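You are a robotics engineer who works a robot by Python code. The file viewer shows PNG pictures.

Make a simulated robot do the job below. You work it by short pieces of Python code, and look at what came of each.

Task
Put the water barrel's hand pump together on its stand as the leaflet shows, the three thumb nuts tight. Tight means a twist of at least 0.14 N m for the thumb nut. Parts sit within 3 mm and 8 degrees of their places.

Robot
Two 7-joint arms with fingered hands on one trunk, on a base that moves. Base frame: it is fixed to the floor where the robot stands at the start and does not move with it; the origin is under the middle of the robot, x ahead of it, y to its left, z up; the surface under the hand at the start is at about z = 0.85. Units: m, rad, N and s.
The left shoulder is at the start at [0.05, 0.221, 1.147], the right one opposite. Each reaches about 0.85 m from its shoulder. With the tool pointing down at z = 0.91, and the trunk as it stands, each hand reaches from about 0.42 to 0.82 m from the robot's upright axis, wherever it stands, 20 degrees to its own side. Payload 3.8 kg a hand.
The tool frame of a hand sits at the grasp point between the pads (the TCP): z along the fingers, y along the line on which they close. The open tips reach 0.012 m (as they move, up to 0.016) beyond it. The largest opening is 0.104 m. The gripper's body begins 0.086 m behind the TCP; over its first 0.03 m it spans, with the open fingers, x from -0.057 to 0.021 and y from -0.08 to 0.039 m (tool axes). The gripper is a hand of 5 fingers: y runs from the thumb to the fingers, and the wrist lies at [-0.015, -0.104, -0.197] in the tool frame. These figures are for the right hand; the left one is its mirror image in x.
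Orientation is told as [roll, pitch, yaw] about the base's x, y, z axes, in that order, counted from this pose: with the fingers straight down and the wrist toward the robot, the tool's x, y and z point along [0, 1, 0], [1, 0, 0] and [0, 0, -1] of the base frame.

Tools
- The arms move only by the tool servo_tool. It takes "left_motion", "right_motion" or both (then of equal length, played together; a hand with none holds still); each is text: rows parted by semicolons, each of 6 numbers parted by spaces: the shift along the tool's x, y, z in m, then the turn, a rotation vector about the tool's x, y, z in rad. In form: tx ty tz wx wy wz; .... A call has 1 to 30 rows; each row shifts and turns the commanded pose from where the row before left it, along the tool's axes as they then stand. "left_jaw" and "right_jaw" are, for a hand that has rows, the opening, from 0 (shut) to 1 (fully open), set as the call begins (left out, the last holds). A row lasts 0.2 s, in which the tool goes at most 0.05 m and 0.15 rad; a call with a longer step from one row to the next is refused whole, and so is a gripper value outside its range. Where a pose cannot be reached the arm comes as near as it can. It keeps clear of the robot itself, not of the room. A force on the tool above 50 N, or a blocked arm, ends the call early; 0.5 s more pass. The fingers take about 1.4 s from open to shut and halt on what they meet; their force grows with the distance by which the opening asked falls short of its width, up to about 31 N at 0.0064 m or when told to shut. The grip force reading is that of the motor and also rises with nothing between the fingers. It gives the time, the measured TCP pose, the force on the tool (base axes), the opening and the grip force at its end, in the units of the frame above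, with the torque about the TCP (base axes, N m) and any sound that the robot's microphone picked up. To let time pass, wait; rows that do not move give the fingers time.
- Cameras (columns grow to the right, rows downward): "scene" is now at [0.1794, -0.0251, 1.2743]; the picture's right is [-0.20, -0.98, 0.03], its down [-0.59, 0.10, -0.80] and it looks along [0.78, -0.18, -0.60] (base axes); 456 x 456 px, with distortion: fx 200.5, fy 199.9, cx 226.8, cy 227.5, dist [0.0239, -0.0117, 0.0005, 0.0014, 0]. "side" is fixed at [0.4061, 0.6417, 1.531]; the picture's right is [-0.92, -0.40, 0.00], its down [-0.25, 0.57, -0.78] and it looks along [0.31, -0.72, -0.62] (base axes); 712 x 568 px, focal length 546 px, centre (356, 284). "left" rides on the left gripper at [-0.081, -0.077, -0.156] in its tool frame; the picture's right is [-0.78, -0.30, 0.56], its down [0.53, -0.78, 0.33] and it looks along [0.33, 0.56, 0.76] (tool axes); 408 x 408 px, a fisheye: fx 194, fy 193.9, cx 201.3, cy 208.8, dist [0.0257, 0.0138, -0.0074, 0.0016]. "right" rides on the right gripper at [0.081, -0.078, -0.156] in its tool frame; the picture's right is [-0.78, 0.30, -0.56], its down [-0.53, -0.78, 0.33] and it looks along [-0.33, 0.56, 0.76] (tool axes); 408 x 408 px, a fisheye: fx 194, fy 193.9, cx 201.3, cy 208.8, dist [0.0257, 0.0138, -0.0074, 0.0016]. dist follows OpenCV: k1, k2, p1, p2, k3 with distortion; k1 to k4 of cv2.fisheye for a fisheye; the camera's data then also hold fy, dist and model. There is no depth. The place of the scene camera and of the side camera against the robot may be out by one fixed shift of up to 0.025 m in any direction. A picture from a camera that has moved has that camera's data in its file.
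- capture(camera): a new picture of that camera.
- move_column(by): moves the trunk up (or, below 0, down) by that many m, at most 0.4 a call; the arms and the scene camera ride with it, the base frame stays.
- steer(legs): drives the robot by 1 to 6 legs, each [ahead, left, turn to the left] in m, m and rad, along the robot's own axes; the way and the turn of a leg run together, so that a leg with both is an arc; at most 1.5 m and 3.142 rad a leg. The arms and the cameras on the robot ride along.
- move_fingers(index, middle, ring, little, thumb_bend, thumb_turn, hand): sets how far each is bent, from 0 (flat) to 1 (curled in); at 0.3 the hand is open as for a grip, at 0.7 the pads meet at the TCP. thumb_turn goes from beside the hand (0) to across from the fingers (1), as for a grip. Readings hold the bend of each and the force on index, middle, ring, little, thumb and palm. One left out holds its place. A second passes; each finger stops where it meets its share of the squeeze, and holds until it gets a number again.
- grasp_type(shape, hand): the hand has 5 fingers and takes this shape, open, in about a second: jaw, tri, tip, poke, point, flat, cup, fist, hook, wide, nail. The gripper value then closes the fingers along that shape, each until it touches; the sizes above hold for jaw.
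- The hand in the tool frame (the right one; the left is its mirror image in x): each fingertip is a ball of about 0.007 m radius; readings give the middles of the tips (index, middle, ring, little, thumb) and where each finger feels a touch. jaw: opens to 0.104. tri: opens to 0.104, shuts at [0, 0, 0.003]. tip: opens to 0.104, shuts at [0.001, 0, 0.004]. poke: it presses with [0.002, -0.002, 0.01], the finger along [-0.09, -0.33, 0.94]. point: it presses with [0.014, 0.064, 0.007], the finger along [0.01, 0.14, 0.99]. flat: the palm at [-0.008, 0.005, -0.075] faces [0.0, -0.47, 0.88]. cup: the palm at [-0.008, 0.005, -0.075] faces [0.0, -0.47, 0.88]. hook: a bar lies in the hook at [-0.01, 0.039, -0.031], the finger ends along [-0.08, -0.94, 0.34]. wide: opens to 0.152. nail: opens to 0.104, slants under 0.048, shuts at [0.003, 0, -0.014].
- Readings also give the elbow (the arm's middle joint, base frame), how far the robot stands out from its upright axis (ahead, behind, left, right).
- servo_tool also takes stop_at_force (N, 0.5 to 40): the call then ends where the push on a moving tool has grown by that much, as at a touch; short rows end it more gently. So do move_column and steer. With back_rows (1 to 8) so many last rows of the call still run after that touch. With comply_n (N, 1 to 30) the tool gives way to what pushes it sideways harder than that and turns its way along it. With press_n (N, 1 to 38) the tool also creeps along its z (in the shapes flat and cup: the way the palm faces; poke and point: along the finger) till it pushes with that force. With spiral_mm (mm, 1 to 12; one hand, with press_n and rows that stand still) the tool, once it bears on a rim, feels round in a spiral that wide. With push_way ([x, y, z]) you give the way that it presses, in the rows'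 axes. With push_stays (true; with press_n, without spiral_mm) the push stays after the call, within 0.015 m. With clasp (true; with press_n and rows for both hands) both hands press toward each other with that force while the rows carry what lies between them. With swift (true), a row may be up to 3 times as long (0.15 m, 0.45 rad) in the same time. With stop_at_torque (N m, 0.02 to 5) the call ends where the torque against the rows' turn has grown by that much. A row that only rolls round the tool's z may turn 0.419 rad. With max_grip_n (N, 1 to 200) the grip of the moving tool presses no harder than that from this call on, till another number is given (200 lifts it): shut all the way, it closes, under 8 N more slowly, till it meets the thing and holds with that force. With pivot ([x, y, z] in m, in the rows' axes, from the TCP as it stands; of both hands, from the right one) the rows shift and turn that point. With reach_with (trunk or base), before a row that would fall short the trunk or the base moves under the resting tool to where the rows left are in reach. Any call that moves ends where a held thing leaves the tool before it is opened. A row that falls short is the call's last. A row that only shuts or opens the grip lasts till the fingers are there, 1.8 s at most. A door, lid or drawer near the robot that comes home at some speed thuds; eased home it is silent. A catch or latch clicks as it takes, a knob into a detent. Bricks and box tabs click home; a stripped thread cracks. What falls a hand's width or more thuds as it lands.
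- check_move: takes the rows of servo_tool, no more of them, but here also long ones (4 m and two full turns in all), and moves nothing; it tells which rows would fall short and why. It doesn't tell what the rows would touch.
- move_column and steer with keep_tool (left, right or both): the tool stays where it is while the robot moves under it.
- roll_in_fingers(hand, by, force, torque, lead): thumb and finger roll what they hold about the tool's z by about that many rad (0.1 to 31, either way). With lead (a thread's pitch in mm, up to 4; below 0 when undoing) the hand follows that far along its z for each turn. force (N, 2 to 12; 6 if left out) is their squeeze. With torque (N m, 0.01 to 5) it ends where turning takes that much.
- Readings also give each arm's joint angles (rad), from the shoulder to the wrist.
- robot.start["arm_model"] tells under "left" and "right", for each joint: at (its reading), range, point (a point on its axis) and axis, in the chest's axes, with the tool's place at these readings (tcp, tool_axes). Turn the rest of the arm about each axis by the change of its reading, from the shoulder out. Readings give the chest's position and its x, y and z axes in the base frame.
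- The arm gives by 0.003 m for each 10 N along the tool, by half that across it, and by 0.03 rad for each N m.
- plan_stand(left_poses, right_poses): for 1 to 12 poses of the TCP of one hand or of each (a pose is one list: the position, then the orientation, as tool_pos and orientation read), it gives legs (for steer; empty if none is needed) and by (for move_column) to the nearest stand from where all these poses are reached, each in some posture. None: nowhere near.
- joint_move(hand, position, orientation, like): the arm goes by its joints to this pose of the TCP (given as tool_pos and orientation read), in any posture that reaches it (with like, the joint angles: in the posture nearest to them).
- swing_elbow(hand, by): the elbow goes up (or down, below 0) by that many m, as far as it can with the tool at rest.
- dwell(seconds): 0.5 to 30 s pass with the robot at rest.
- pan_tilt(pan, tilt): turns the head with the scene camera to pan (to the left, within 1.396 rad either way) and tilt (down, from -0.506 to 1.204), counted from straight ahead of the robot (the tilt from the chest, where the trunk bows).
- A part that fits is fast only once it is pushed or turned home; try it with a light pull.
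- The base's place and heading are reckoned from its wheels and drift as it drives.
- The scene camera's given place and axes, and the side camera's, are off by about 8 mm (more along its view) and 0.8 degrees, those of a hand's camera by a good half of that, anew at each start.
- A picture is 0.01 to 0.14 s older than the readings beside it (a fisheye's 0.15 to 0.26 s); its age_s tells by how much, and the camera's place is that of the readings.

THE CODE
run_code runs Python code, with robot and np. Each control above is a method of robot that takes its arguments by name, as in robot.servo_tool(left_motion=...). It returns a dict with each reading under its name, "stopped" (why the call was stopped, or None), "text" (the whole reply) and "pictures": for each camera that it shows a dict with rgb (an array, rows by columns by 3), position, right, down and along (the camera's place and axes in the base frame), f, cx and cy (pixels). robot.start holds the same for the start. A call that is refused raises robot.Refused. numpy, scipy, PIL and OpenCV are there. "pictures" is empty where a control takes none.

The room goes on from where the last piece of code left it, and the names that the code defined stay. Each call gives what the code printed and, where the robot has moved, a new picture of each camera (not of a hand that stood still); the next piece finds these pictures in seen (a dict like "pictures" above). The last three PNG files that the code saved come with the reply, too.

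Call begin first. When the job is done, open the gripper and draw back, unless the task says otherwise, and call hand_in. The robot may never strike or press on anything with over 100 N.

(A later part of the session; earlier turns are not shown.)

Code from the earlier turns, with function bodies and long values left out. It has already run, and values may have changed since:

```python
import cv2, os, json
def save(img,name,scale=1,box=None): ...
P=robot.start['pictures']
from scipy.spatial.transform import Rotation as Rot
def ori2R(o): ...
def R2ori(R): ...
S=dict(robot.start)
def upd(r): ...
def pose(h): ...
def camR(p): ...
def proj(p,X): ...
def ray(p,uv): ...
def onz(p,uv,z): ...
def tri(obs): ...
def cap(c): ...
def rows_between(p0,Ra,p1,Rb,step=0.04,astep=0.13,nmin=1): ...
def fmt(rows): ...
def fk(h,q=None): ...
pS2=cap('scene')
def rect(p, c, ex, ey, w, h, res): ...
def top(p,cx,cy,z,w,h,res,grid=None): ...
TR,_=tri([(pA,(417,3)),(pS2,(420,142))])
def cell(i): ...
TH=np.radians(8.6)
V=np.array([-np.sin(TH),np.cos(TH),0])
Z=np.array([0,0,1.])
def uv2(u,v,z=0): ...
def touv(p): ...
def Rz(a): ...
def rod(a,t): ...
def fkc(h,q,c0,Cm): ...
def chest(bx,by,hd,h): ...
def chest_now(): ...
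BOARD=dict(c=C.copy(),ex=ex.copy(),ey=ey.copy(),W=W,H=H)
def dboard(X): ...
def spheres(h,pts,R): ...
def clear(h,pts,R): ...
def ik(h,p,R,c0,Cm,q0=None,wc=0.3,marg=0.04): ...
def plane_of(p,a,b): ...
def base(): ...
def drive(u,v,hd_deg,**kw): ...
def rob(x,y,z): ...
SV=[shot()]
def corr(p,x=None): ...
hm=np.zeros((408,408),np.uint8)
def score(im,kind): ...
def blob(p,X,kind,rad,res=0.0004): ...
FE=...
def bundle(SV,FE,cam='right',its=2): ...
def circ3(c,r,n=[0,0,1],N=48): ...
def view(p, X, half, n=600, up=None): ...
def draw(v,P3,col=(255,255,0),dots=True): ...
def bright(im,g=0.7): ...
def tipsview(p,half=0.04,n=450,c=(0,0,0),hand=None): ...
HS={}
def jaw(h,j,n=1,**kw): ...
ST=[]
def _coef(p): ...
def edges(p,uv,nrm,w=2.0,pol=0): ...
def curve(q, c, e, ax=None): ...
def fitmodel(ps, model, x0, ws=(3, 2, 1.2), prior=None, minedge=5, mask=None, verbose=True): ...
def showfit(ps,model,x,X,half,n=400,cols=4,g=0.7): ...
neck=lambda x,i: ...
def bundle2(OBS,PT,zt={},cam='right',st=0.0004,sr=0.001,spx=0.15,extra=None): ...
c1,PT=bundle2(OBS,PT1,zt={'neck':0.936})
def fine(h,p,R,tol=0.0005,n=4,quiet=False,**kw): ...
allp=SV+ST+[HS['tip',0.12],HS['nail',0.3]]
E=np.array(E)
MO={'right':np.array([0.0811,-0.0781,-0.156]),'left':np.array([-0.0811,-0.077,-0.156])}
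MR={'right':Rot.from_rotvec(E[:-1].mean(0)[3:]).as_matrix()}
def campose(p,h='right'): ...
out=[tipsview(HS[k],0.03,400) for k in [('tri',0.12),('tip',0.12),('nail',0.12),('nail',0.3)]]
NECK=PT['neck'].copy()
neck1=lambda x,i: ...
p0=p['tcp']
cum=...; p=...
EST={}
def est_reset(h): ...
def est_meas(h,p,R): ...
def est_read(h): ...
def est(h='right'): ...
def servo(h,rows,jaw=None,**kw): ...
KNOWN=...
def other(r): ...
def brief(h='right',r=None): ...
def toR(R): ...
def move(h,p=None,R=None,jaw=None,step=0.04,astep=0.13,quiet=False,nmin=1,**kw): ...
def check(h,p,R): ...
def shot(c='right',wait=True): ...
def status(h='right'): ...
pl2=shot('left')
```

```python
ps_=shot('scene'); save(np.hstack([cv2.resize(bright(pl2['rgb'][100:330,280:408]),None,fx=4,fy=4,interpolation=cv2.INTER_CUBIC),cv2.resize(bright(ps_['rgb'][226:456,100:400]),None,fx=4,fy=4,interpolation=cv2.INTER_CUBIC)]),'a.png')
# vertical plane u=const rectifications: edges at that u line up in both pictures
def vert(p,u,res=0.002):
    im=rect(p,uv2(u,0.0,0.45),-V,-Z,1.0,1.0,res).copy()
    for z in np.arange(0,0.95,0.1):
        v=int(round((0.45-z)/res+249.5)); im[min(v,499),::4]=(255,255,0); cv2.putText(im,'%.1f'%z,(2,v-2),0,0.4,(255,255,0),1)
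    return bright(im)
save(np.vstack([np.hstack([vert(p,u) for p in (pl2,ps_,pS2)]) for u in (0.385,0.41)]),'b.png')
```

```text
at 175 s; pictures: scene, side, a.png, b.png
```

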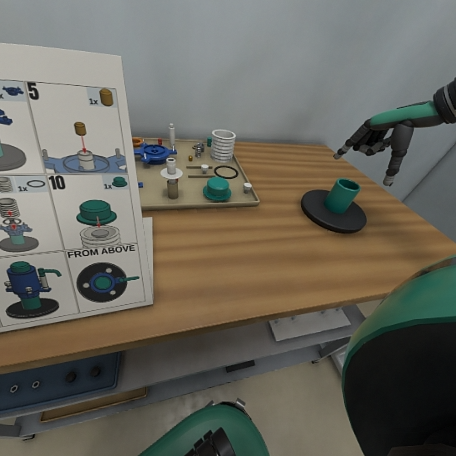

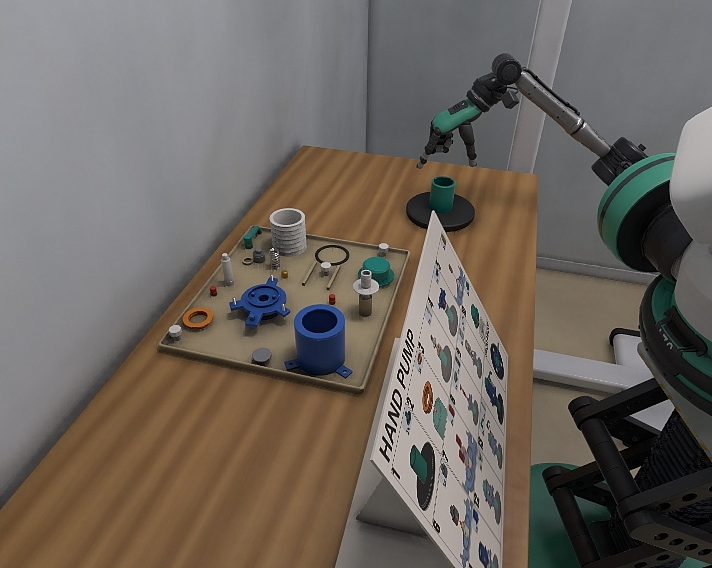

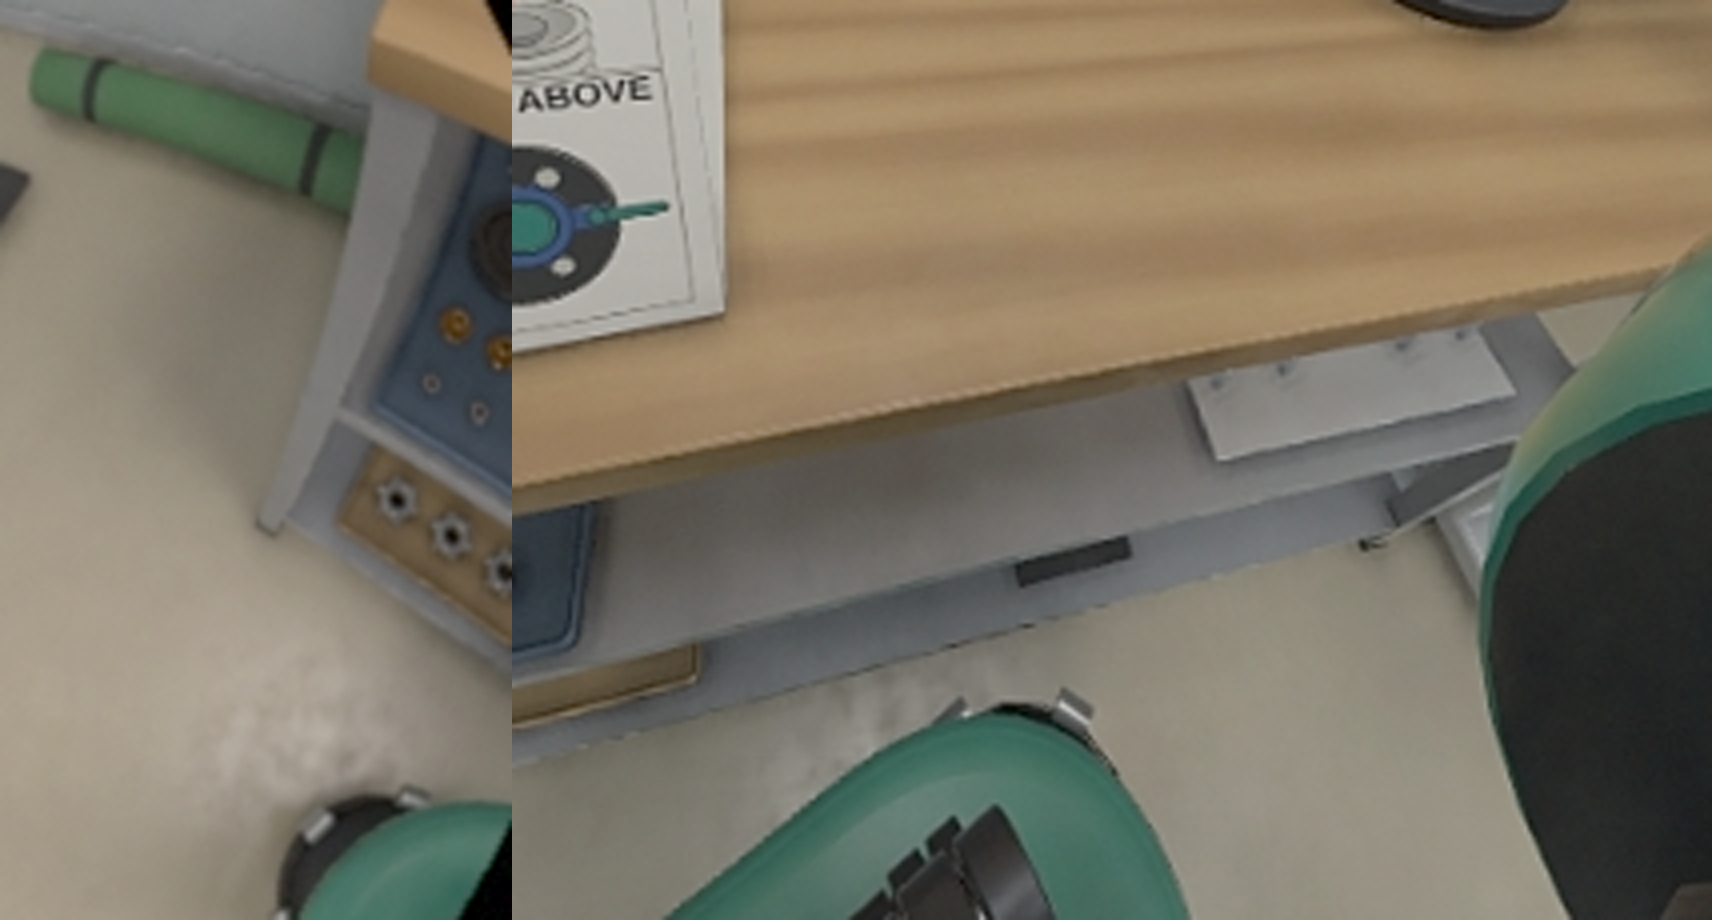

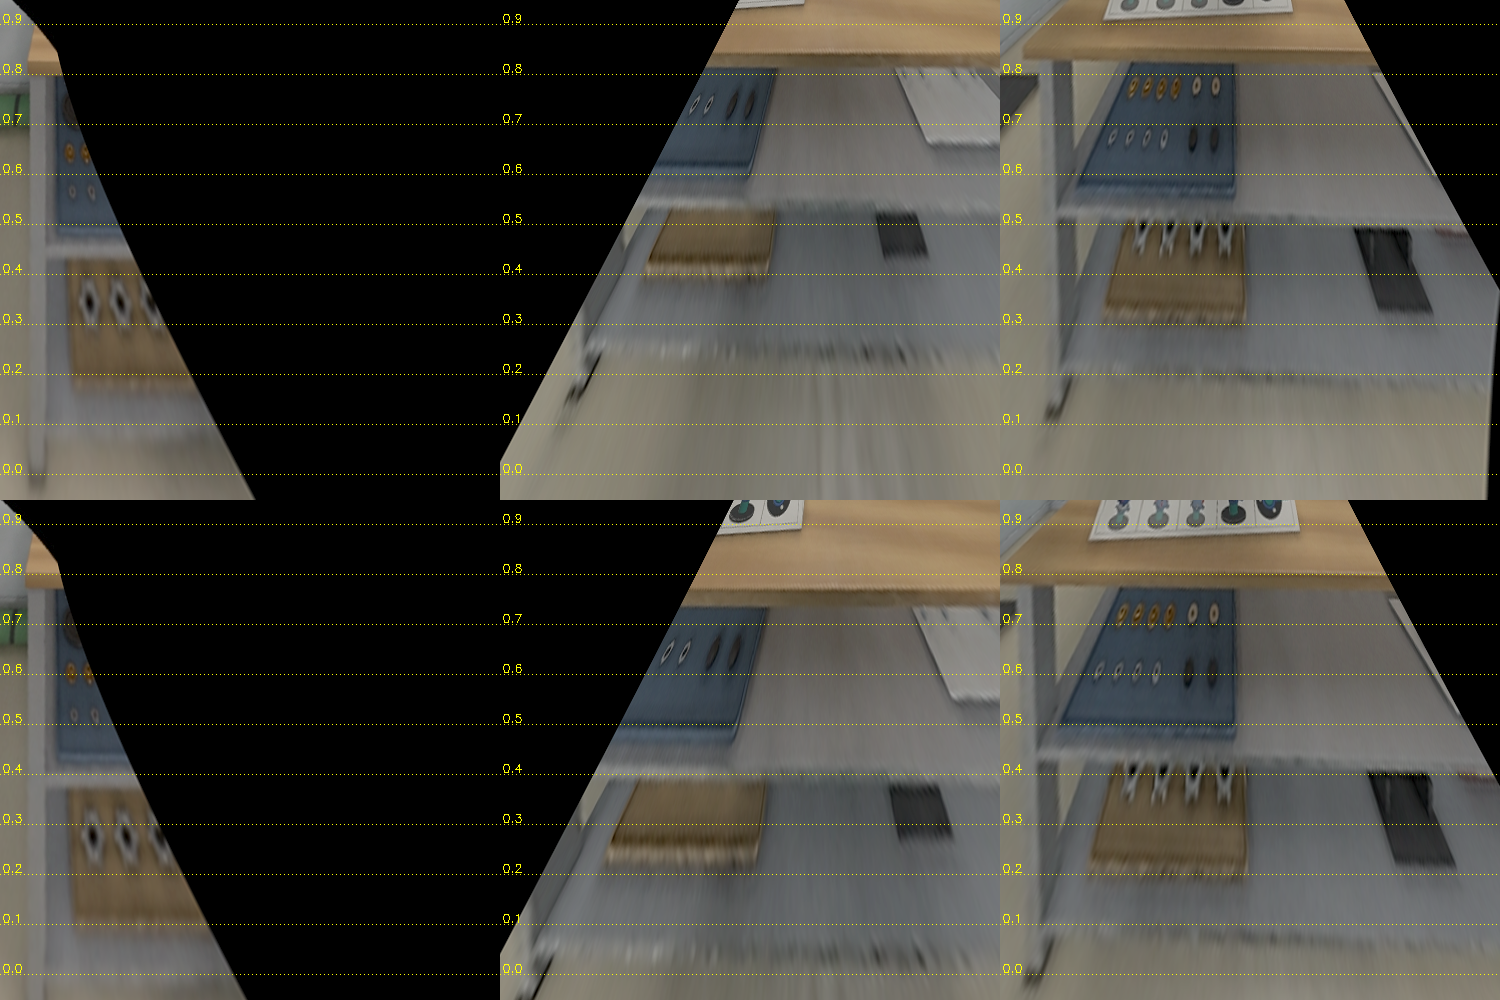

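```python
save(SV[5],'a.png',4,(0,0,200,200))
X,e=tri([(corr(SV[5]),(155,9)),(ps_,(121,57))]); print(X,e,touv(X), 'old TR',touv(TR),TR)
print('gap',touv(onz(ps_,(241,398.5),0.17)),touv(onz(ps_,(233,381),0.08)))
out=[]
for X,half,idx in [(PT['gasket'],0.04,(2,3,1,10)),([0.858,0.025,0.885],0.085,(2,3,1,4)),([0.677,-0.04,0.92],0.07,(0,1,5,6))]:
    out.append(np.hstack([view(SV[i],X,half,400)['rgb'] for i in idx]))
save(bright(np.vstack(out),0.8),'b.png')
```

```text
[ 0.5717 -0.0102  1.1305] [array([ 2.5, -3.4]), array([2. , 5.7])] [ 0.5638 -0.0956] old TR [ 0.5652 -0.1008] [ 0.574  -0.0151  1.1409]
gap [ 0.3342 -0.3514] [ 0.4035 -0.353 ]
at 175 s; pictures: a.png, b.png
```

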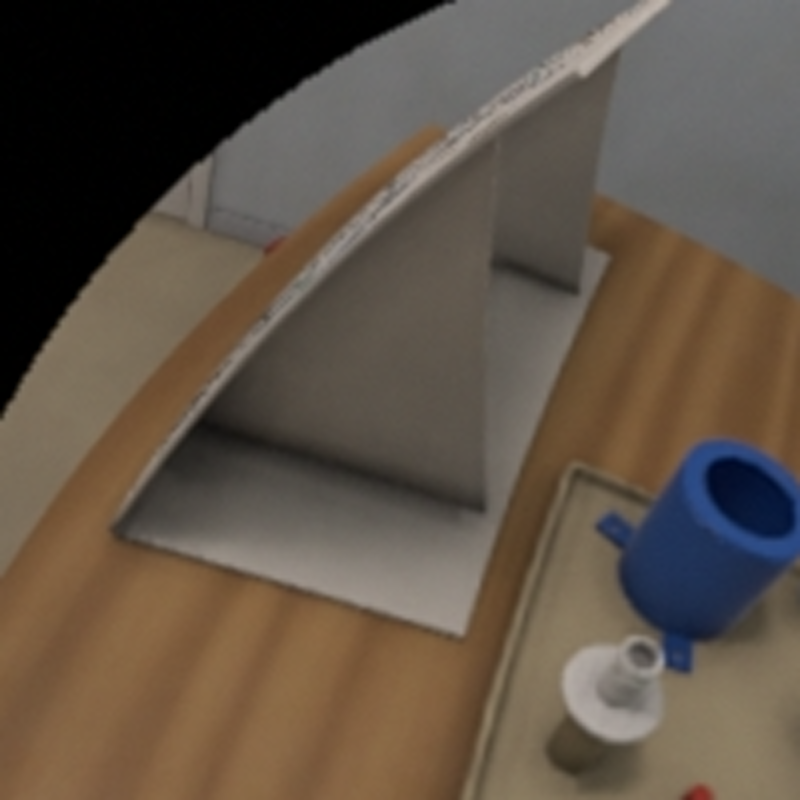

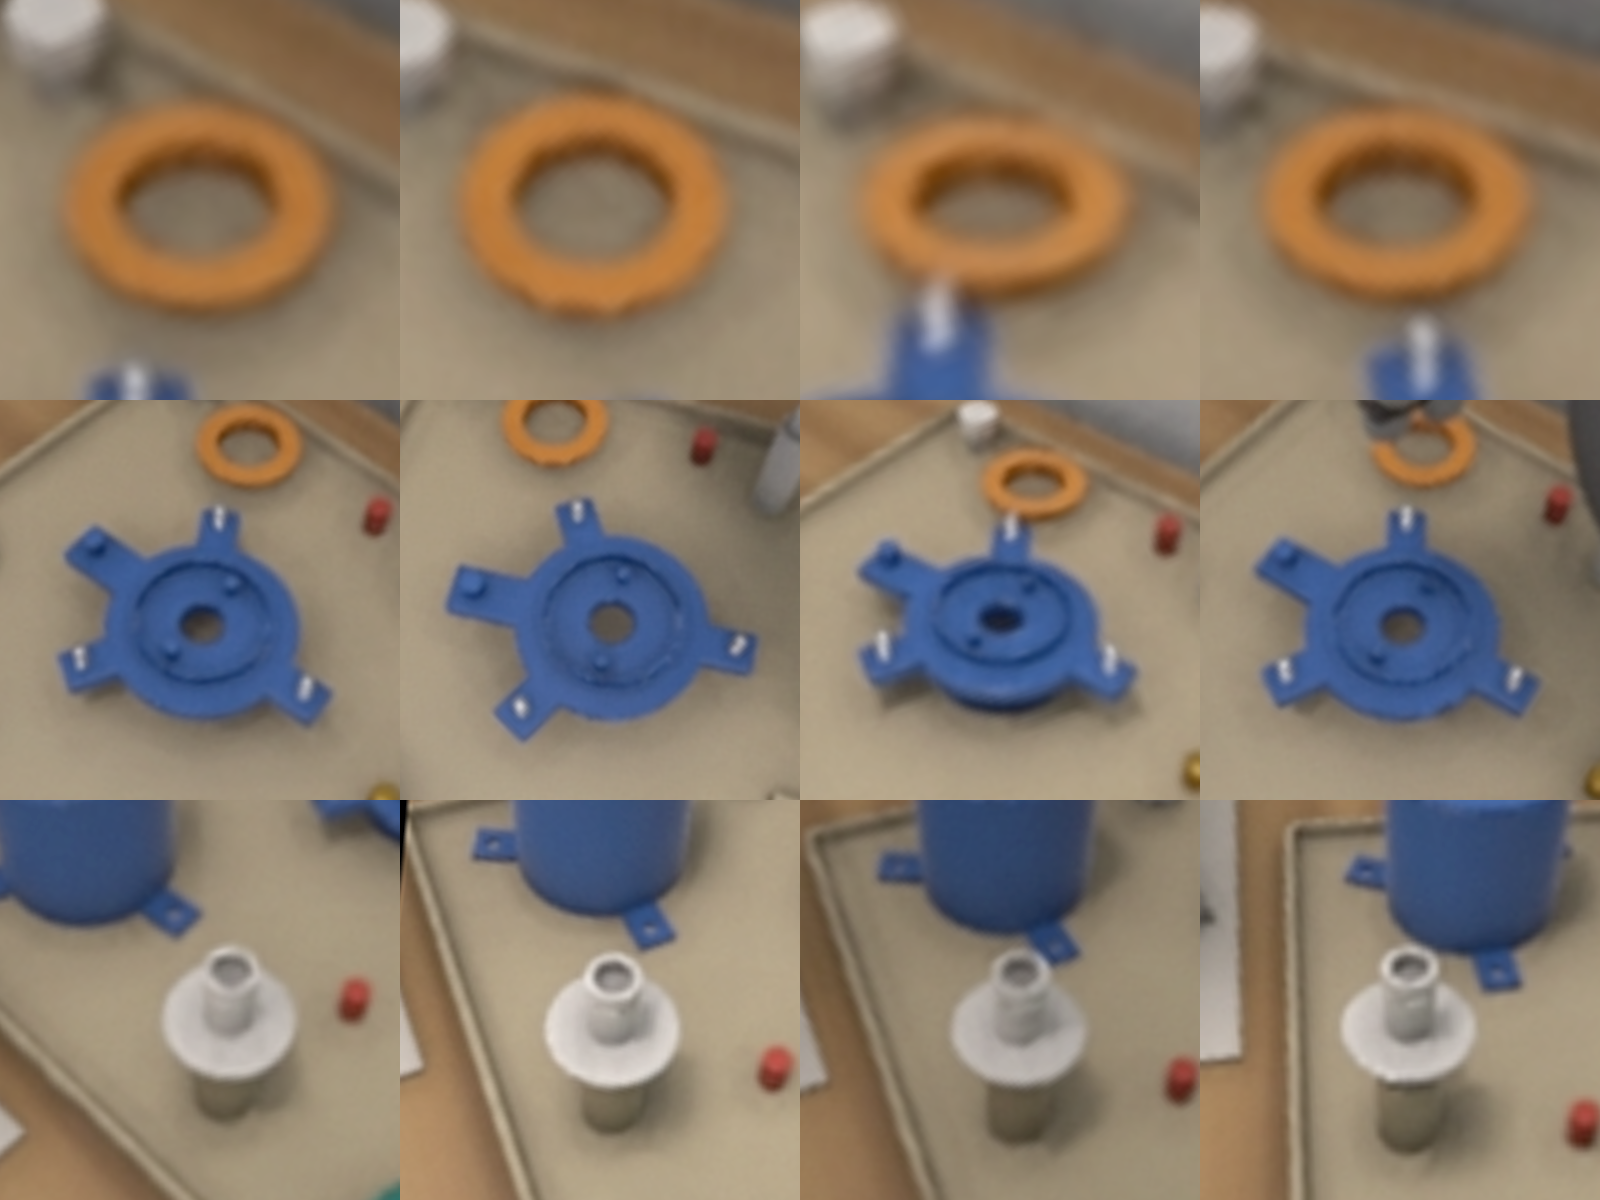

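```python
def ring(ps,X,ro,ri=None,pol=(0,0),ws=(4,2.5,1.5,1.2),mask=hm,arc=(0,350)):
    m=lambda x,i:[(x[:3],Z,[('c',0,x[3],arc[0],arc[1],pol[0])]+([('c',0,x[4],0,350,pol[1])] if ri else []))]
    x=fitmodel(ps,m,[*X,ro]+([ri] if ri else []),ws=ws,mask=mask); return x,m
def vtri(lst,X,half,n=400):
    return tri([(view(p,X,half,n),uv) for p,uv in lst])
M={}; out=[]
print(vtri([(SV[0],(231,167)),(SV[1],(213,175)),(SV[5],(221,170)),(SV[6],(210,165))],[0.677,-0.04,0.92],0.07))
Xt=vtri([(SV[0],(231,167)),(SV[1],(213,175)),(SV[5],(221,170)),(SV[6],(210,165))],[0.677,-0.04,0.92],0.07)[0]
Xf=vtri([(SV[0],(229,217)),(SV[1],(212,226)),(SV[5],(219,228)),(SV[6],(209,225))],[0.677,-0.04,0.92],0.07)[0]
Xb=vtri([(SV[2],(202,223)),(SV[3],(212,221)),(SV[1],(200,218)),(SV[4],(203,224))],[0.858,0.025,0.885],0.085)[0]
Xh=tri([(corr(SV[1]),(44,93)),(corr(SV[4]),(101,139)),(corr(SV[6]),(104,78)),(corr(SV[12]),(62,131))])[0]
Xw=tri([(corr(SV[3]),(224,329)),(corr(SV[4]),(199,350)),(corr(SV[7]),(144,186)),(corr(SV[8]),(110,112))])[0]
print(Xf,Xb,Xh,Xw)
for k,idx,X,ro,ri,pol,half in [('gasket',(1,2,3,10,11),PT['gasket']+[0,0,0.001],0.027,0.016,(0,0),0.04),('tubetop',(0,1,5,6,9,10,11),Xt,0.0095,0.006,(0,1),0.02),('flange',(0,1,5,6,9,10,11),Xf,0.023,None,(-1,0),0.035),
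     ('baseplate',(1,2,3,4,10,11),Xb,0.041,0.0095,(1,0),0.08),('housing',(1,4,6,9,11,12),Xh,0.04,0.028,(0,1),0.06),('bellows',(3,4,7,8,10),Xw,0.034,0.028,(-1,1),0.05)]:
    ps=[SV[i] for i in idx]; print(k,end=' '); x,m=ring(ps,X,ro,ri,pol,ws=(2.5,1.5,1.2) if k=='tubetop' else (4,2.5,1.5,1.2)); M[k]=x; out.append(showfit(ps[:2],m,x,x[:3],half,400))
save(np.vstack([np.hstack(out[i:i+2]) for i in (0,2,4)]),'a.png')
```

```text
(array([ 0.6808, -0.0515,  0.9495]), [array([-0.9,  2.2]), array([5.2, 0.1]), array([-2.9, -1.7]), array([-0.7, -0.3])])
[ 0.6806 -0.0521  0.92  ] [0.8513 0.0159 0.8847] [0.7034 0.0868 0.9363] [ 0.9069 -0.1778  0.9257]
gasket fit [0.9413 0.0929 0.8688 0.0261 0.016 ] n 349 med 0.18
tubetop fit [ 0.6809 -0.0514  0.9485  0.0063  0.0062] n 487 med 0.28
flange fit [ 0.6809 -0.0513  0.9187  0.0231] n 230 med 0.24
baseplate fit [0.8507 0.0153 0.8857 0.0405 0.0088] n 327 med 0.29
housing fit [0.7022 0.08   0.9436 0.0393 0.0267] n 407 med 0.28
bellows fit [ 0.9095 -0.18    0.9303  0.0364  0.029 ] n 347 med 0.16
at 175 s; pictures: a.png
```

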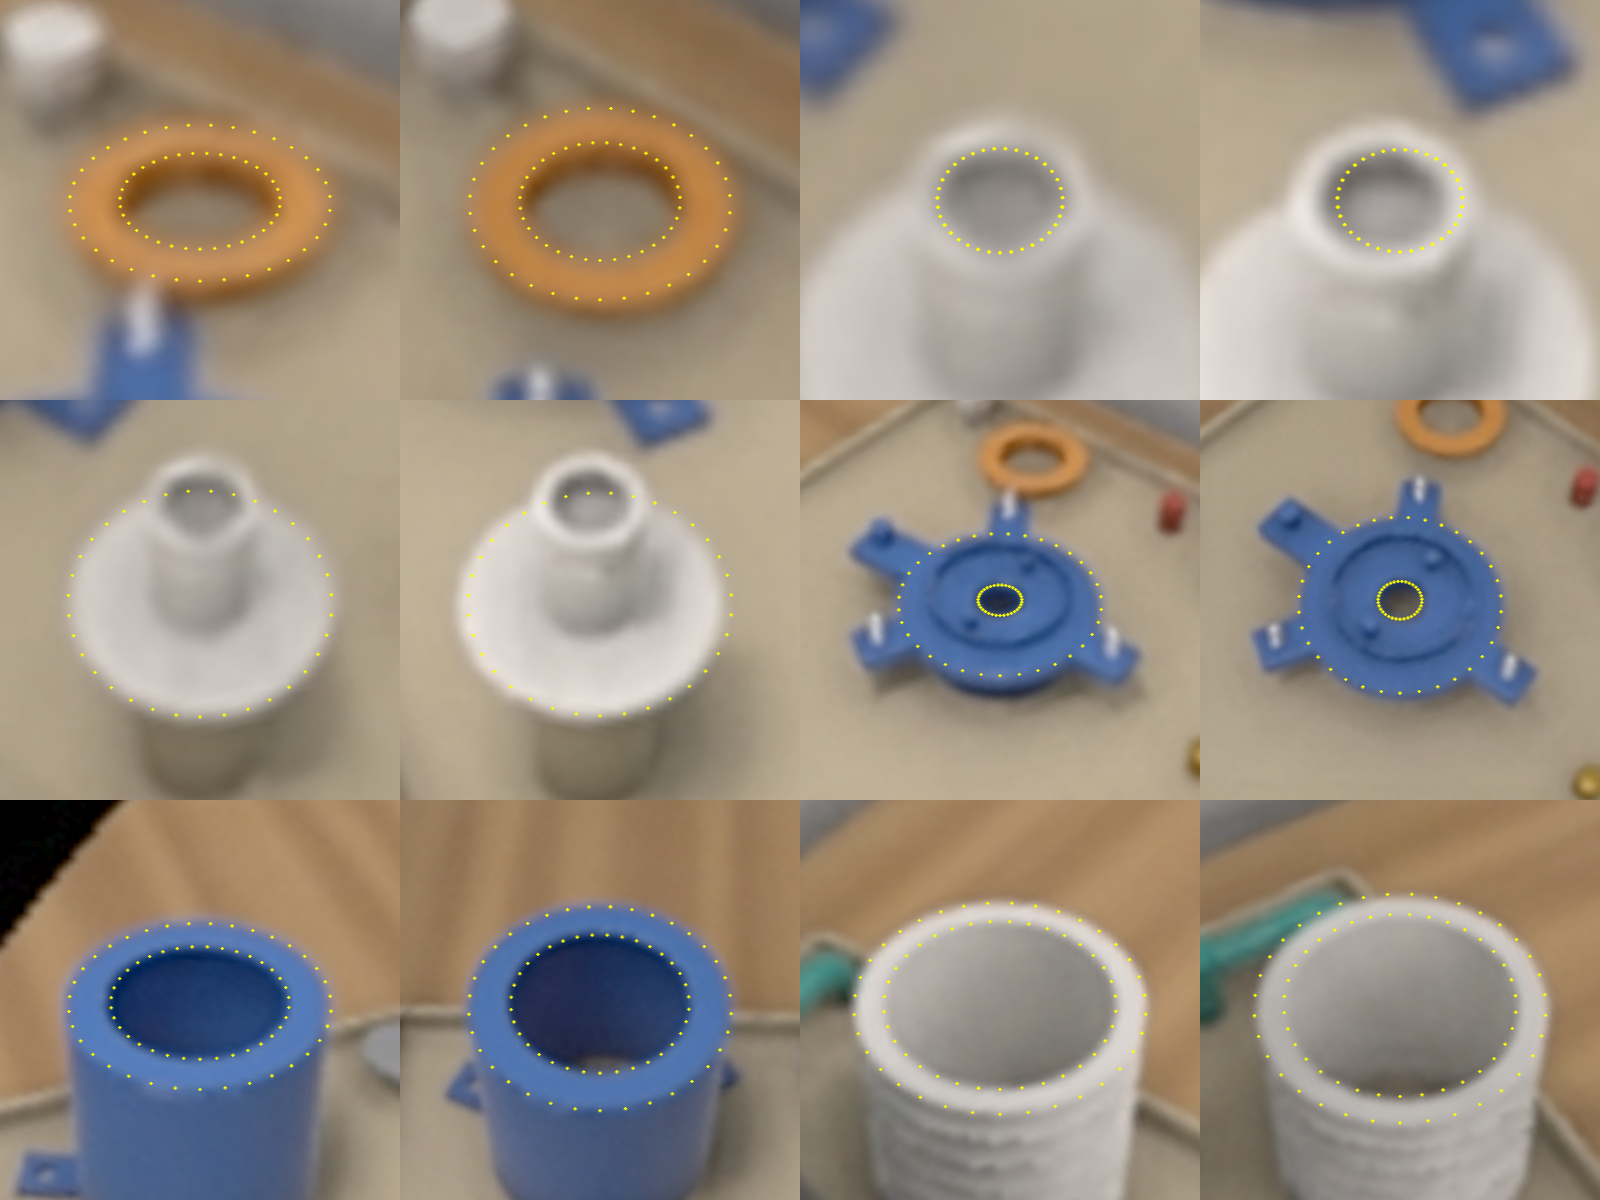

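```python
REF={k:np.array(v[:3]) for k,v in M.items()}; REF.update({k:v.copy() for k,v in PT.items() if k!='gasket'})
BOARD['c']=BOARD['c']+np.array([0,0.003,-0.005])
def drive(u,v,hd_deg,**kw):
    b=base(); t=uv2(u,v); d=Rz(-b[2])@np.array([t[0]-b[0],t[1]-b[1],0]); dh=TH+np.radians(hd_deg)-b[2]
    legs=[]
    if np.hypot(d[0],d[1])>0.004: legs.append([float(d[0]),float(d[1]),0.0])
    if abs(dh)>0.01: legs.append([0.0,0.0,float(dh)])
    r=other(robot.steer(legs=legs,**kw)); b=base(); print('base',touv(np.r_[b[:2],0]),np.degrees(b[2]-TH),r['stopped'],S['stands out']); return r
move('right',[0.66,-0.45,1.06],0.5); move('right',[0.74,-0.27,1.12],0.5); status()
drive(0.085,-0.115,25)
r=other(robot.move_column(by=-0.045)); print(S['chest position'],S['trunk travel left (down, up)']); brief(); status()
print('shoulder',touv(fk('right')[0][1]),fk('right')[0][1][2])
for yaw in (0.3,0.55,0.8):
    print(yaw,'gasket',check('right',REF['gasket']+[0,0,0.002],yaw))
for yaw in (0,0.5,1.0):
    print(yaw,'stand',check('right',NECK+[0,0,0.01],yaw),'|',check('right',NECK+[0,0,0.2],yaw))
ps_=shot('scene'); print('gap',ps_['position'])
```

```text
right t=178 pos [ 0.6597 -0.4499  1.059 ] ori [0.002 0.002 0.503] F [-0.5, -0.4, 0.6] T [-0.03, 0.01, -0.01] w 0.0978 grip 0.1 ff [0.1, 0.0, 0.1, 0.1, 0.1, 0.1]
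right t=180 pos [ 0.7402 -0.2693  1.1197] ori [-0.003  0.001  0.498] F [-0.4, 0.3, -0.2] T [0.05, 0.01, 0.02] w 0.0978 grip 0.1 ff [0.0, 0.0, 0.0, 0.0, 0.0, 0.0]
right q [-0.656, 1.792, 1.567, 1.581, 1.574, -1.587, 0.23] elbow uv [ 0.373 -0.558] z 1.117 board clr 0.247
base [ 0.0887 -0.1139] 25.089918353692404 None [0.583, 0.342, 0.68, 0.556]
[0.1532, -0.0669, 1.0163] [-0.103, 0.353]
right t=184 pos [ 0.7728 -0.1816  1.0774] ori [-0.002 -0.006  0.588] F [0.4, 0.0, 0.5] T [0.0, -0.01, -0.01] w 0.0978 grip 0.0 ff [0.1, 0.1, 0.1, 0.1, 0.0, 0.0]
right q [0.126, 1.82, 0.803, 1.62, 1.731, -1.503, 0.223] elbow uv [ 0.421 -0.509] z 1.091 board clr 0.172
shoulder [ 0.2688 -0.2736] 1.0038575900550233
0.3 gasket right hand would fall short: row 10 (row 10: joint 2 at its end (1 is at the shoulder); short by 0.028 m and 0.017 rad; another posture of the arm reaches the last pose; with reach_with the robot looks for a place from which the rows are in reach)
0.55 gasket right hand would fall short: row 10 (row 10: joint 2 at its end (1 is at the shoulder); short by 0.025 m and 0.0 rad; another posture of the arm reaches the last pose; with reach_with the robot looks for a place from which the rows are in reach)
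0.8 gasket right hand would fall short: row 10 (row 10: joint 1, 2 at its end (1 is at the shoulder); short by 0.028 m and 0.017 rad; another posture of the arm reaches the last pose; with reach_with the robot looks for a place from which the rows are in reach)
0 stand every row is in reach | every row is in reach
0.5 stand every row is in reach | every row is in reach
1.0 stand every row is in reach | every row is in reach
gap [ 0.3306 -0.0292  1.1072]
at 187 s; pictures: scene, right, left, side
```

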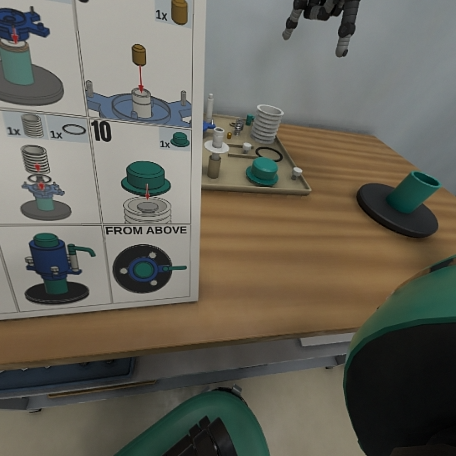

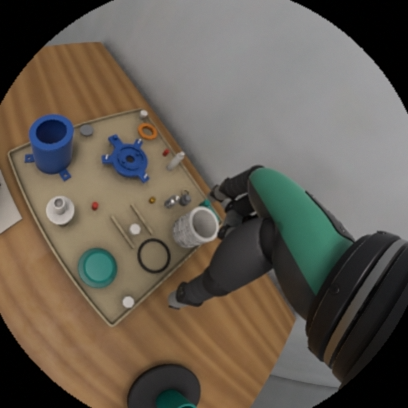

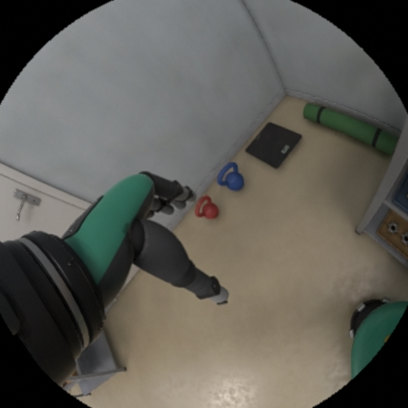

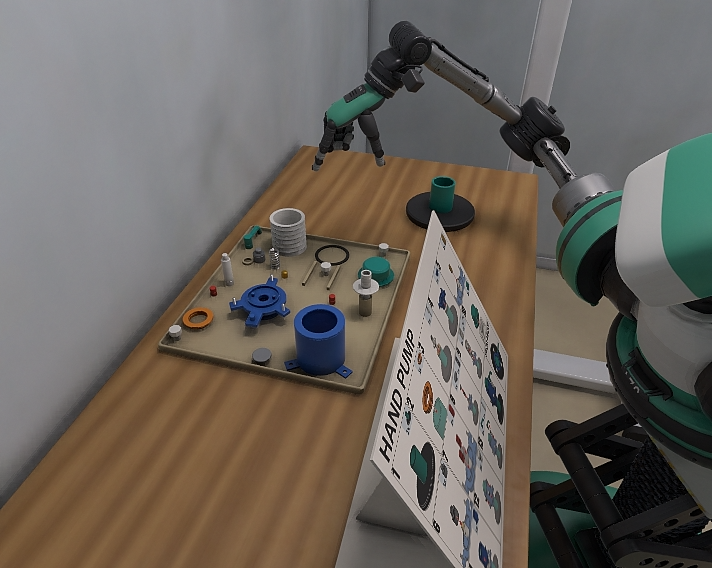

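```python
r=other(robot.swing_elbow(hand='right',by=-0.09)); status()
for yaw in (0.3,0.55,0.8):
    print(yaw,'gasket',check('right',REF['gasket']+[0,0,0.002],yaw))
c0,Cm=chest_now()
for tgt in (REF['gasket']+[0,0,0.002],REF['gasket']+[0,0,0.1],np.array([0.85,-0.05,1.05])):
    q,e,cl,pts=ik('right',tgt,toR(0.55),c0,Cm,q0=S['right_joint angles']); print(np.round(q,2),round(e,4),round(cl,3),touv(pts[3]),pts[3][2])
```

```text
>> right hand out of reach, approached as far as the arm can: row 1
right q [-0.878, 1.798, 2.037, 1.599, 1.508, -1.745, 0.23] elbow uv [ 0.466 -0.488] z 1.034 board clr 0.170
0.3 gasket right hand would fall short: row 10 (row 10: joint 2 at its end (1 is at the shoulder); short by 0.025 m and 0.017 rad; another posture of the arm reaches the last pose; with reach_with the robot looks for a place from which the rows are in reach)
0.55 gasket right hand would fall short: row 10 (row 10: joint 2 at its end (1 is at the shoulder); short by 0.019 m and 0.0 rad; another posture of the arm reaches the last pose; with reach_with the robot looks for a place from which the rows are in reach)
0.8 gasket right hand would fall short: row 10 (row 10: joint 2 at its end (1 is at the shoulder); short by 0.024 m and 0.017 rad; another posture of the arm reaches the last pose; with reach_with the robot looks for a place from which the rows are in reach)
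[-1.1   2.55  1.57  0.82  1.41 -1.03  0.3 ] 0.0115 0.126 [ 0.5656 -0.2883] 1.0222710766267527
[-0.95  2.55  1.57  0.81  1.45 -1.13  0.28] 0.0249 0.116 [ 0.5583 -0.2917] 1.0614326638405036
[-0.93  2.19  1.93  1.26  1.34 -1.58  0.3 ] 0.0 0.155 [ 0.5311 -0.396 ] 1.0562203940441628
at 193 s; pictures: scene, side
```

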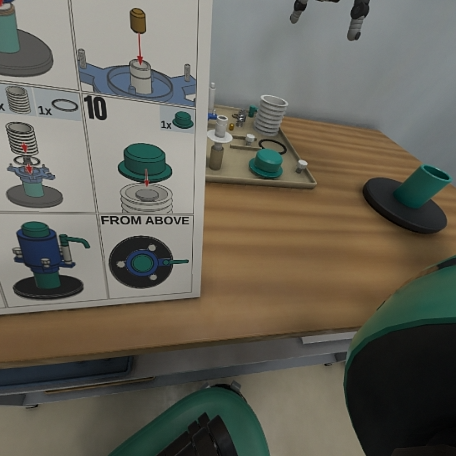

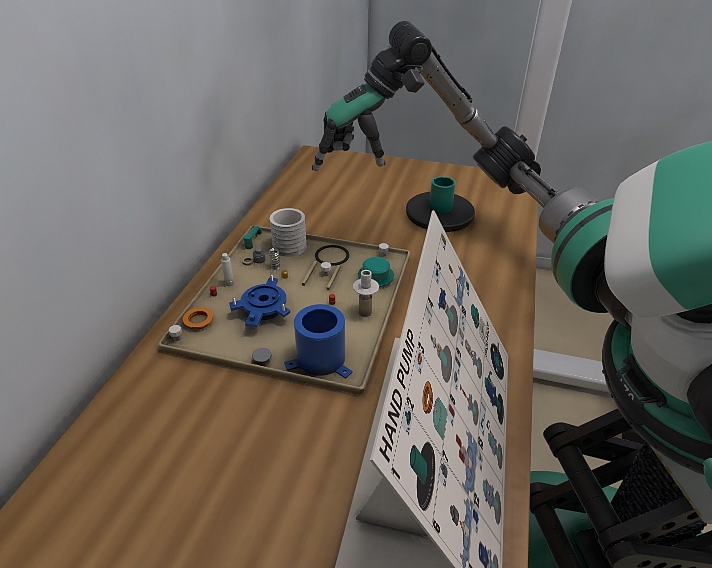

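```python
OBST={'pump':(NECK[:2].copy(),0.03,0.94),'housing':(REF['housing'][:2],0.042,0.944),'tube':(REF['flange'][:2],0.024,0.95),'bellows':(REF['bellows'][:2],0.037,0.931)}
POLE=np.array([0.53,-0.81])
def clears(h,pts,R):
    X,r=spheres(h,pts,R); out={'board':dboard(X)-r}
    uv=touv(X); out['table']=np.hypot(np.maximum(0.378-uv[:,0],0),np.maximum(X[:,2]-0.86,0))-r
    out['wall']=1.02-uv[:,0]-r; out['pole']=np.linalg.norm(X[:,:2]-POLE,axis=1)-0.06-r
    for k,(c,rad,zt) in OBST.items():
        d=np.hypot(np.maximum(np.linalg.norm(X[:,:2]-c,axis=1)-rad,0),np.maximum(X[:,2]-zt,0))-r; d[-3:]=1; out[k]=d
    out['table'][-3:]=1
    return out
def clear(h,pts,R): return np.min(list(clears(h,pts,R).values()),axis=0)
def worst(h,pts,R):
    c=clears(h,pts,R); k=min(c,key=lambda k:c[k].min()); return k,int(c[k].argmin()),round(float(c[k].min()),3)
def status(h='right'):
    pts,R=fkc(h,S[h+'_joint angles'],*chest_now())
    print(h,'q',S[h+'_joint angles'],'elbow uv',np.round(touv(pts[3]),3),'z',round(pts[3][2],3),'clr',worst(h,pts,R),'chest z',S['chest position'][2])
q0=np.array(S['right_joint angles']); q1=q0.copy(); q1[0]+=np.pi; q1[1]=np.pi-q1[1]; q1[2]-=np.pi
c0,Cm=chest_now()
for s in np.linspace(0,1,9):
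    pts,R=fkc('right',q0+(q1-q0)*s,c0,Cm); print(round(s,2),pts[7],worst('right',pts,R))
q,e,cl,pts=ik('right',REF['gasket']+[0,0,0.002],toR(0.55),c0,Cm,q0=q1); print(np.round(q,2),e,cl,touv(pts[3]),pts[3][2])
```

```text
0.0 [ 0.7729 -0.181   1.0752] ('pump', 6, 0.068)
0.12 [ 0.7728 -0.219   1.0868] ('pump', 6, 0.086)
0.25 [ 0.7722 -0.2559  1.085 ] ('pump', 6, 0.095)
0.38 [ 0.7724 -0.2804  1.0721] ('pump', 6, 0.095)
0.5 [ 0.7746 -0.285   1.0549] ('table', 6, 0.082)
0.62 [ 0.7779 -0.2692  1.0424] ('table', 6, 0.07)
0.75 [ 0.7798 -0.2394  1.0411] ('pump', 6, 0.06)
0.88 [ 0.7781 -0.2061  1.0528] ('pump', 6, 0.056)
1.0 [ 0.7728 -0.1811  1.0752] ('pump', 6, 0.068)
[ 1.97  0.48 -1.33  0.63  1.26 -1.13  0.19] 4.192024043253403e-05 0.001953100914107643 [ 0.5667 -0.2537] 1.0111670055198003
at 193 s; pictures: none, as the robot has not moved
```

```python
def jmove(h,p,R,like,quiet=False):
    r=other(robot.joint_move(hand=h,position=[float(a) for a in p],orientation=[float(a) for a in R2ori(toR(R))],like=[float(a) for a in like]))
    if not quiet or r['stopped']: brief(h); status(h)
    return r
p_,R_=est(); jmove('right',p_,0.588,q1)
pl3=shot('left'); 
im=top(pl3,0.9,0.9,0.0,1.2,1.2,0.002,0.1); 
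p=shot(); im2=top(corr(p),0.95,0.1,0.855,0.6,0.6,0.001,0.05)
save(bright(np.hstack([im,im2])),'a.png')
```

```text
right t=200 pos [ 0.7731 -0.1808  1.0742] ori [0.003 0.003 0.589] F [0.1, 0.7, -0.3] T [-0.01, 0.01, -0.01] w 0.0978 grip 0.1 ff [0.0, 0.0, 0.0, 0.1, 0.0, 0.0]
right q [-0.375, 1.794, 1.501, 1.576, 1.618, -1.684, 0.23] elbow uv [ 0.453 -0.493] z 1.047 clr ('pump', 6, 0.083) chest z 0.993
at 203 s; pictures: scene, side, a.png
```

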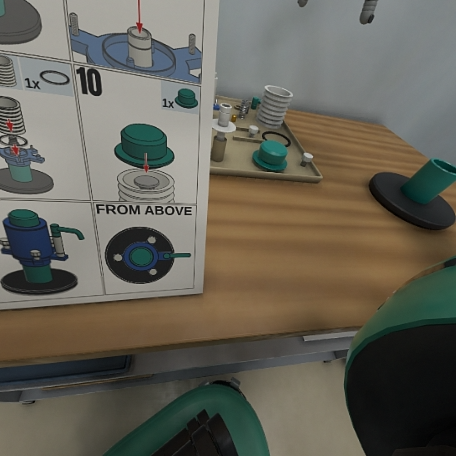

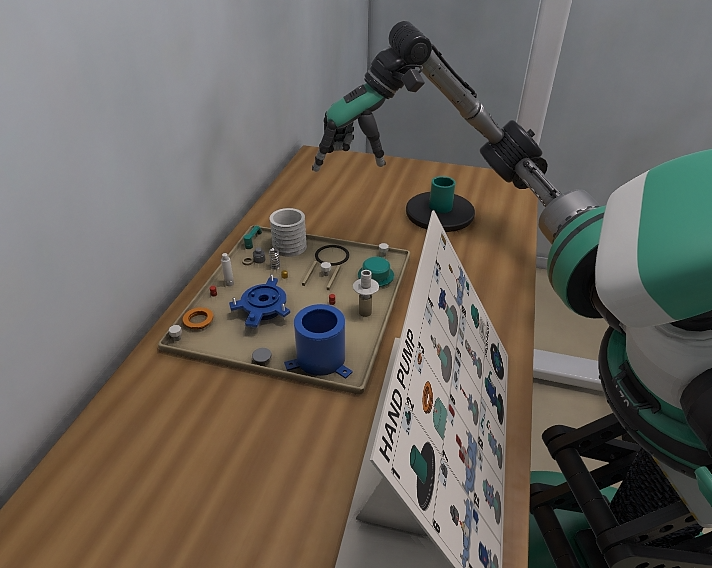

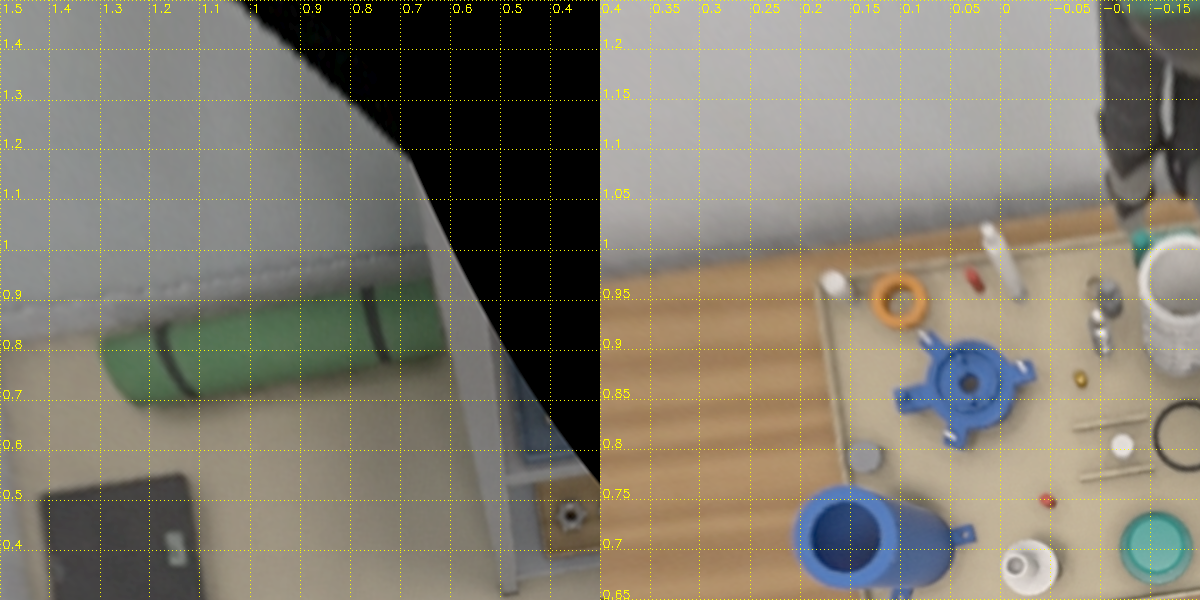

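```python
r=other(robot.move_column(by=0.025)); print(S['chest position'],S['trunk travel left (down, up)']); brief(); status()
c0,Cm=chest_now(); q0=np.array(S['right_joint angles'])
for tgt in ([0.84,-0.05,1.10],[0.86,0.0,1.08],[0.88,0.02,1.05]):
    print(tgt,check('right',tgt,0.7))
    q,e,cl,pts=ik('right',np.array(tgt),toR(0.7),c0,Cm,q0=[2.2,0.6,-1.1,1.0,1.5,-1.4,0.2]); print(np.round(q,2),round(e,4),worst('right',pts,toR(0.7)),touv(pts[3]),pts[3][2])
    for s in np.linspace(0,1,7)[1:-1]:
        pts,R=fkc('right',q0+(q-q0)*s,c0,Cm); print('   ',round(s,2),pts[7],worst('right',pts,R))
```

```text
[0.1531, -0.0655, 1.0239] [-0.108, 0.349]
right t=206 pos [ 0.7735 -0.1813  1.097 ] ori [0.003 0.005 0.591] F [0.0, -0.3, -0.2] T [-0.01, 0.01, 0.01] w 0.0978 grip 0.1 ff [0.0, 0.1, 0.0, 0.0, 0.0, 0.0]
right q [0.113, 1.88, 0.798, 1.555, 1.78, -1.503, 0.201] elbow uv [ 0.422 -0.501] z 1.114 clr ('table', 0, 0.137) chest z 1.0239
[0.84, -0.05, 1.1] every row is in reach
[ 2.23  0.9  -1.18  1.15  1.4  -1.62  0.12] 0.0 ('wall', 19, 0.124) [ 0.5285 -0.3844] 1.0904242234026895
    0.17 [ 0.7988 -0.2589  1.0732] ('pump', 6, 0.128)
    0.33 [ 0.8178 -0.2801  1.0283] ('pump', 6, 0.093)
    0.5 [ 0.8361 -0.2444  0.995 ] ('pump', 6, 0.055)
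    0.67 [ 0.8481 -0.1743  0.9947] ('pump', 6, 0.039)
    0.83 [ 0.8491 -0.1008  1.0315] ('pump', 6, 0.069)
[0.86, 0.0, 1.08] every row is in reach
[ 2.2   0.76 -1.21  1.01  1.37 -1.54  0.12] 0.0 ('wall', 19, 0.096) [ 0.5411 -0.346 ] 1.0929445241070415
    0.17 [ 0.8066 -0.2639  1.0646] ('pump', 6, 0.122)
    0.33 [ 0.8317 -0.2809  1.0075] ('pump', 6, 0.082)
    0.5 [ 0.8542 -0.2318  0.9652] ('pump', 6, 0.043)
    0.67 [ 0.8676 -0.145   0.9623] ('pump', 6, 0.036)
    0.83 [ 0.8683 -0.058   1.0024] ('pump', 6, 0.082)
[0.88, 0.02, 1.05] every row is in reach
[ 2.16  0.71 -1.23  0.93  1.36 -1.46  0.09] 0.0 ('wall', 19, 0.073) [ 0.5475 -0.3287] 1.0847872834875285
    0.17 [ 0.8119 -0.2665  1.0592] ('pump', 6, 0.12)
    0.33 [ 0.8408 -0.2829  0.994 ] ('table', 6, 0.077)
    0.5 [ 0.8657 -0.2293  0.9435] ('pump', 8, 0.039)
    0.67 [ 0.8808 -0.1358  0.9344] ('pump', 6, 0.036)
    0.83 [ 0.8838 -0.0424  0.9712] ('wall', 19, 0.069)
at 207 s; pictures: scene, right, left, side
```

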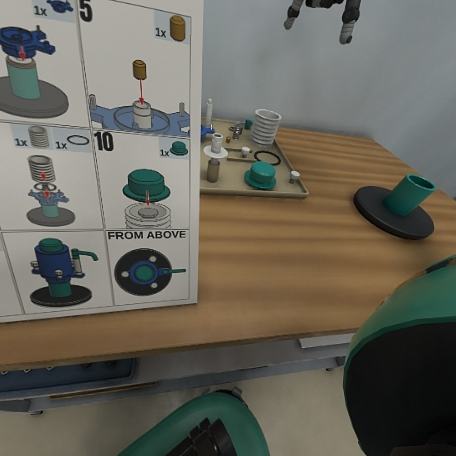

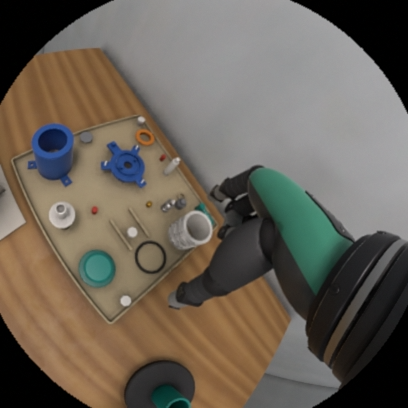

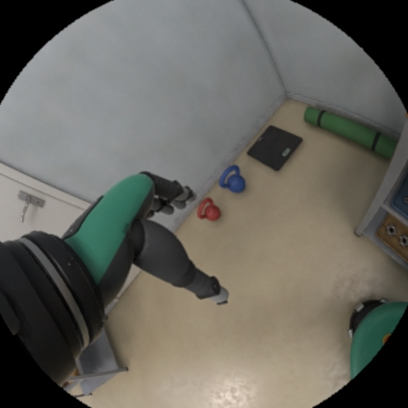

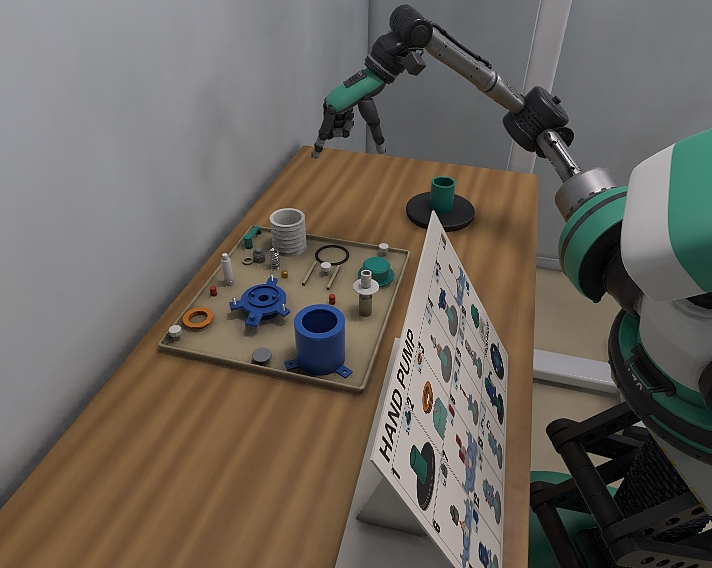

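```python
drive(0.062,-0.195,45); brief(); status(); print('shoulder',touv(fk('right')[0][1]),fk('right')[0][1][2])
p=shot()
# odometry drift: landmarks now against the reference map
def locate(p,names,d0=np.zeros(2)):
    out={}
    for k in names:
        X=REF[k]+np.r_[d0,0]
        if k in FE:
            uv=blob(corr(p),X,FE[k][1],FE[k][2]*1.2)
            if uv is not None: out[k]=onz(corr(p),uv,X[2])
    return out
L=locate(p,['red1','red2','gold','oring','gasket','disc'],np.array([0.004,0.0]))
for k,X in L.items(): print(k,np.round((X-REF[k])*1000,1))
for yaw in (0.55,0.8,1.0):
    print(yaw,'gasket',check('right',REF['gasket']+[0,0,0.002],yaw))
print('nut1',check('right',[0.953,0.152,0.885],0.75))
ps_=shot('scene')
```

```text
base [ 0.0541 -0.1979] 44.742370726679646 None [0.582, 0.383, 0.68, 0.558]
right t=212 pos [ 0.7456 -0.0344  1.0986] ori [0.001 0.    0.936] F [-0.1, 1.0, -0.7] T [0.02, 0.0, 0.02] w 0.0978 grip 0.1 ff [0.0, 0.0, 0.0, 0.0, 0.0, 0.0]
right q [0.115, 1.878, 0.801, 1.557, 1.778, -1.504, 0.202] elbow uv [ 0.503 -0.447] z 1.114 clr ('board', 17, 0.12) chest z 1.0239
shoulder [ 0.2821 -0.2838] 1.0116550845626469
red1 [-1.9 -0.3  0. ]
red2 [0.1 0.1 0. ]
disc [-11.8  -2.4   0. ]
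0.55 gasket every row is in reach
0.8 gasket every row is in reach
1.0 gasket every row is in reach
nut1 right hand would fall short: row 9 (row 9: joint 2 at its end (1 is at the shoulder); short by 0.038 m and 0.017 rad; no clear posture reaches the last pose from here; it does with the base 0.1 m ahead and 0.0 to the left; it does with the tool turned by [0.349, -0.384, 0.0] rad about the base axes; with reach_with the robot looks for a place from which the rows are in reach)
at 215 s; pictures: scene, right, left, side
```

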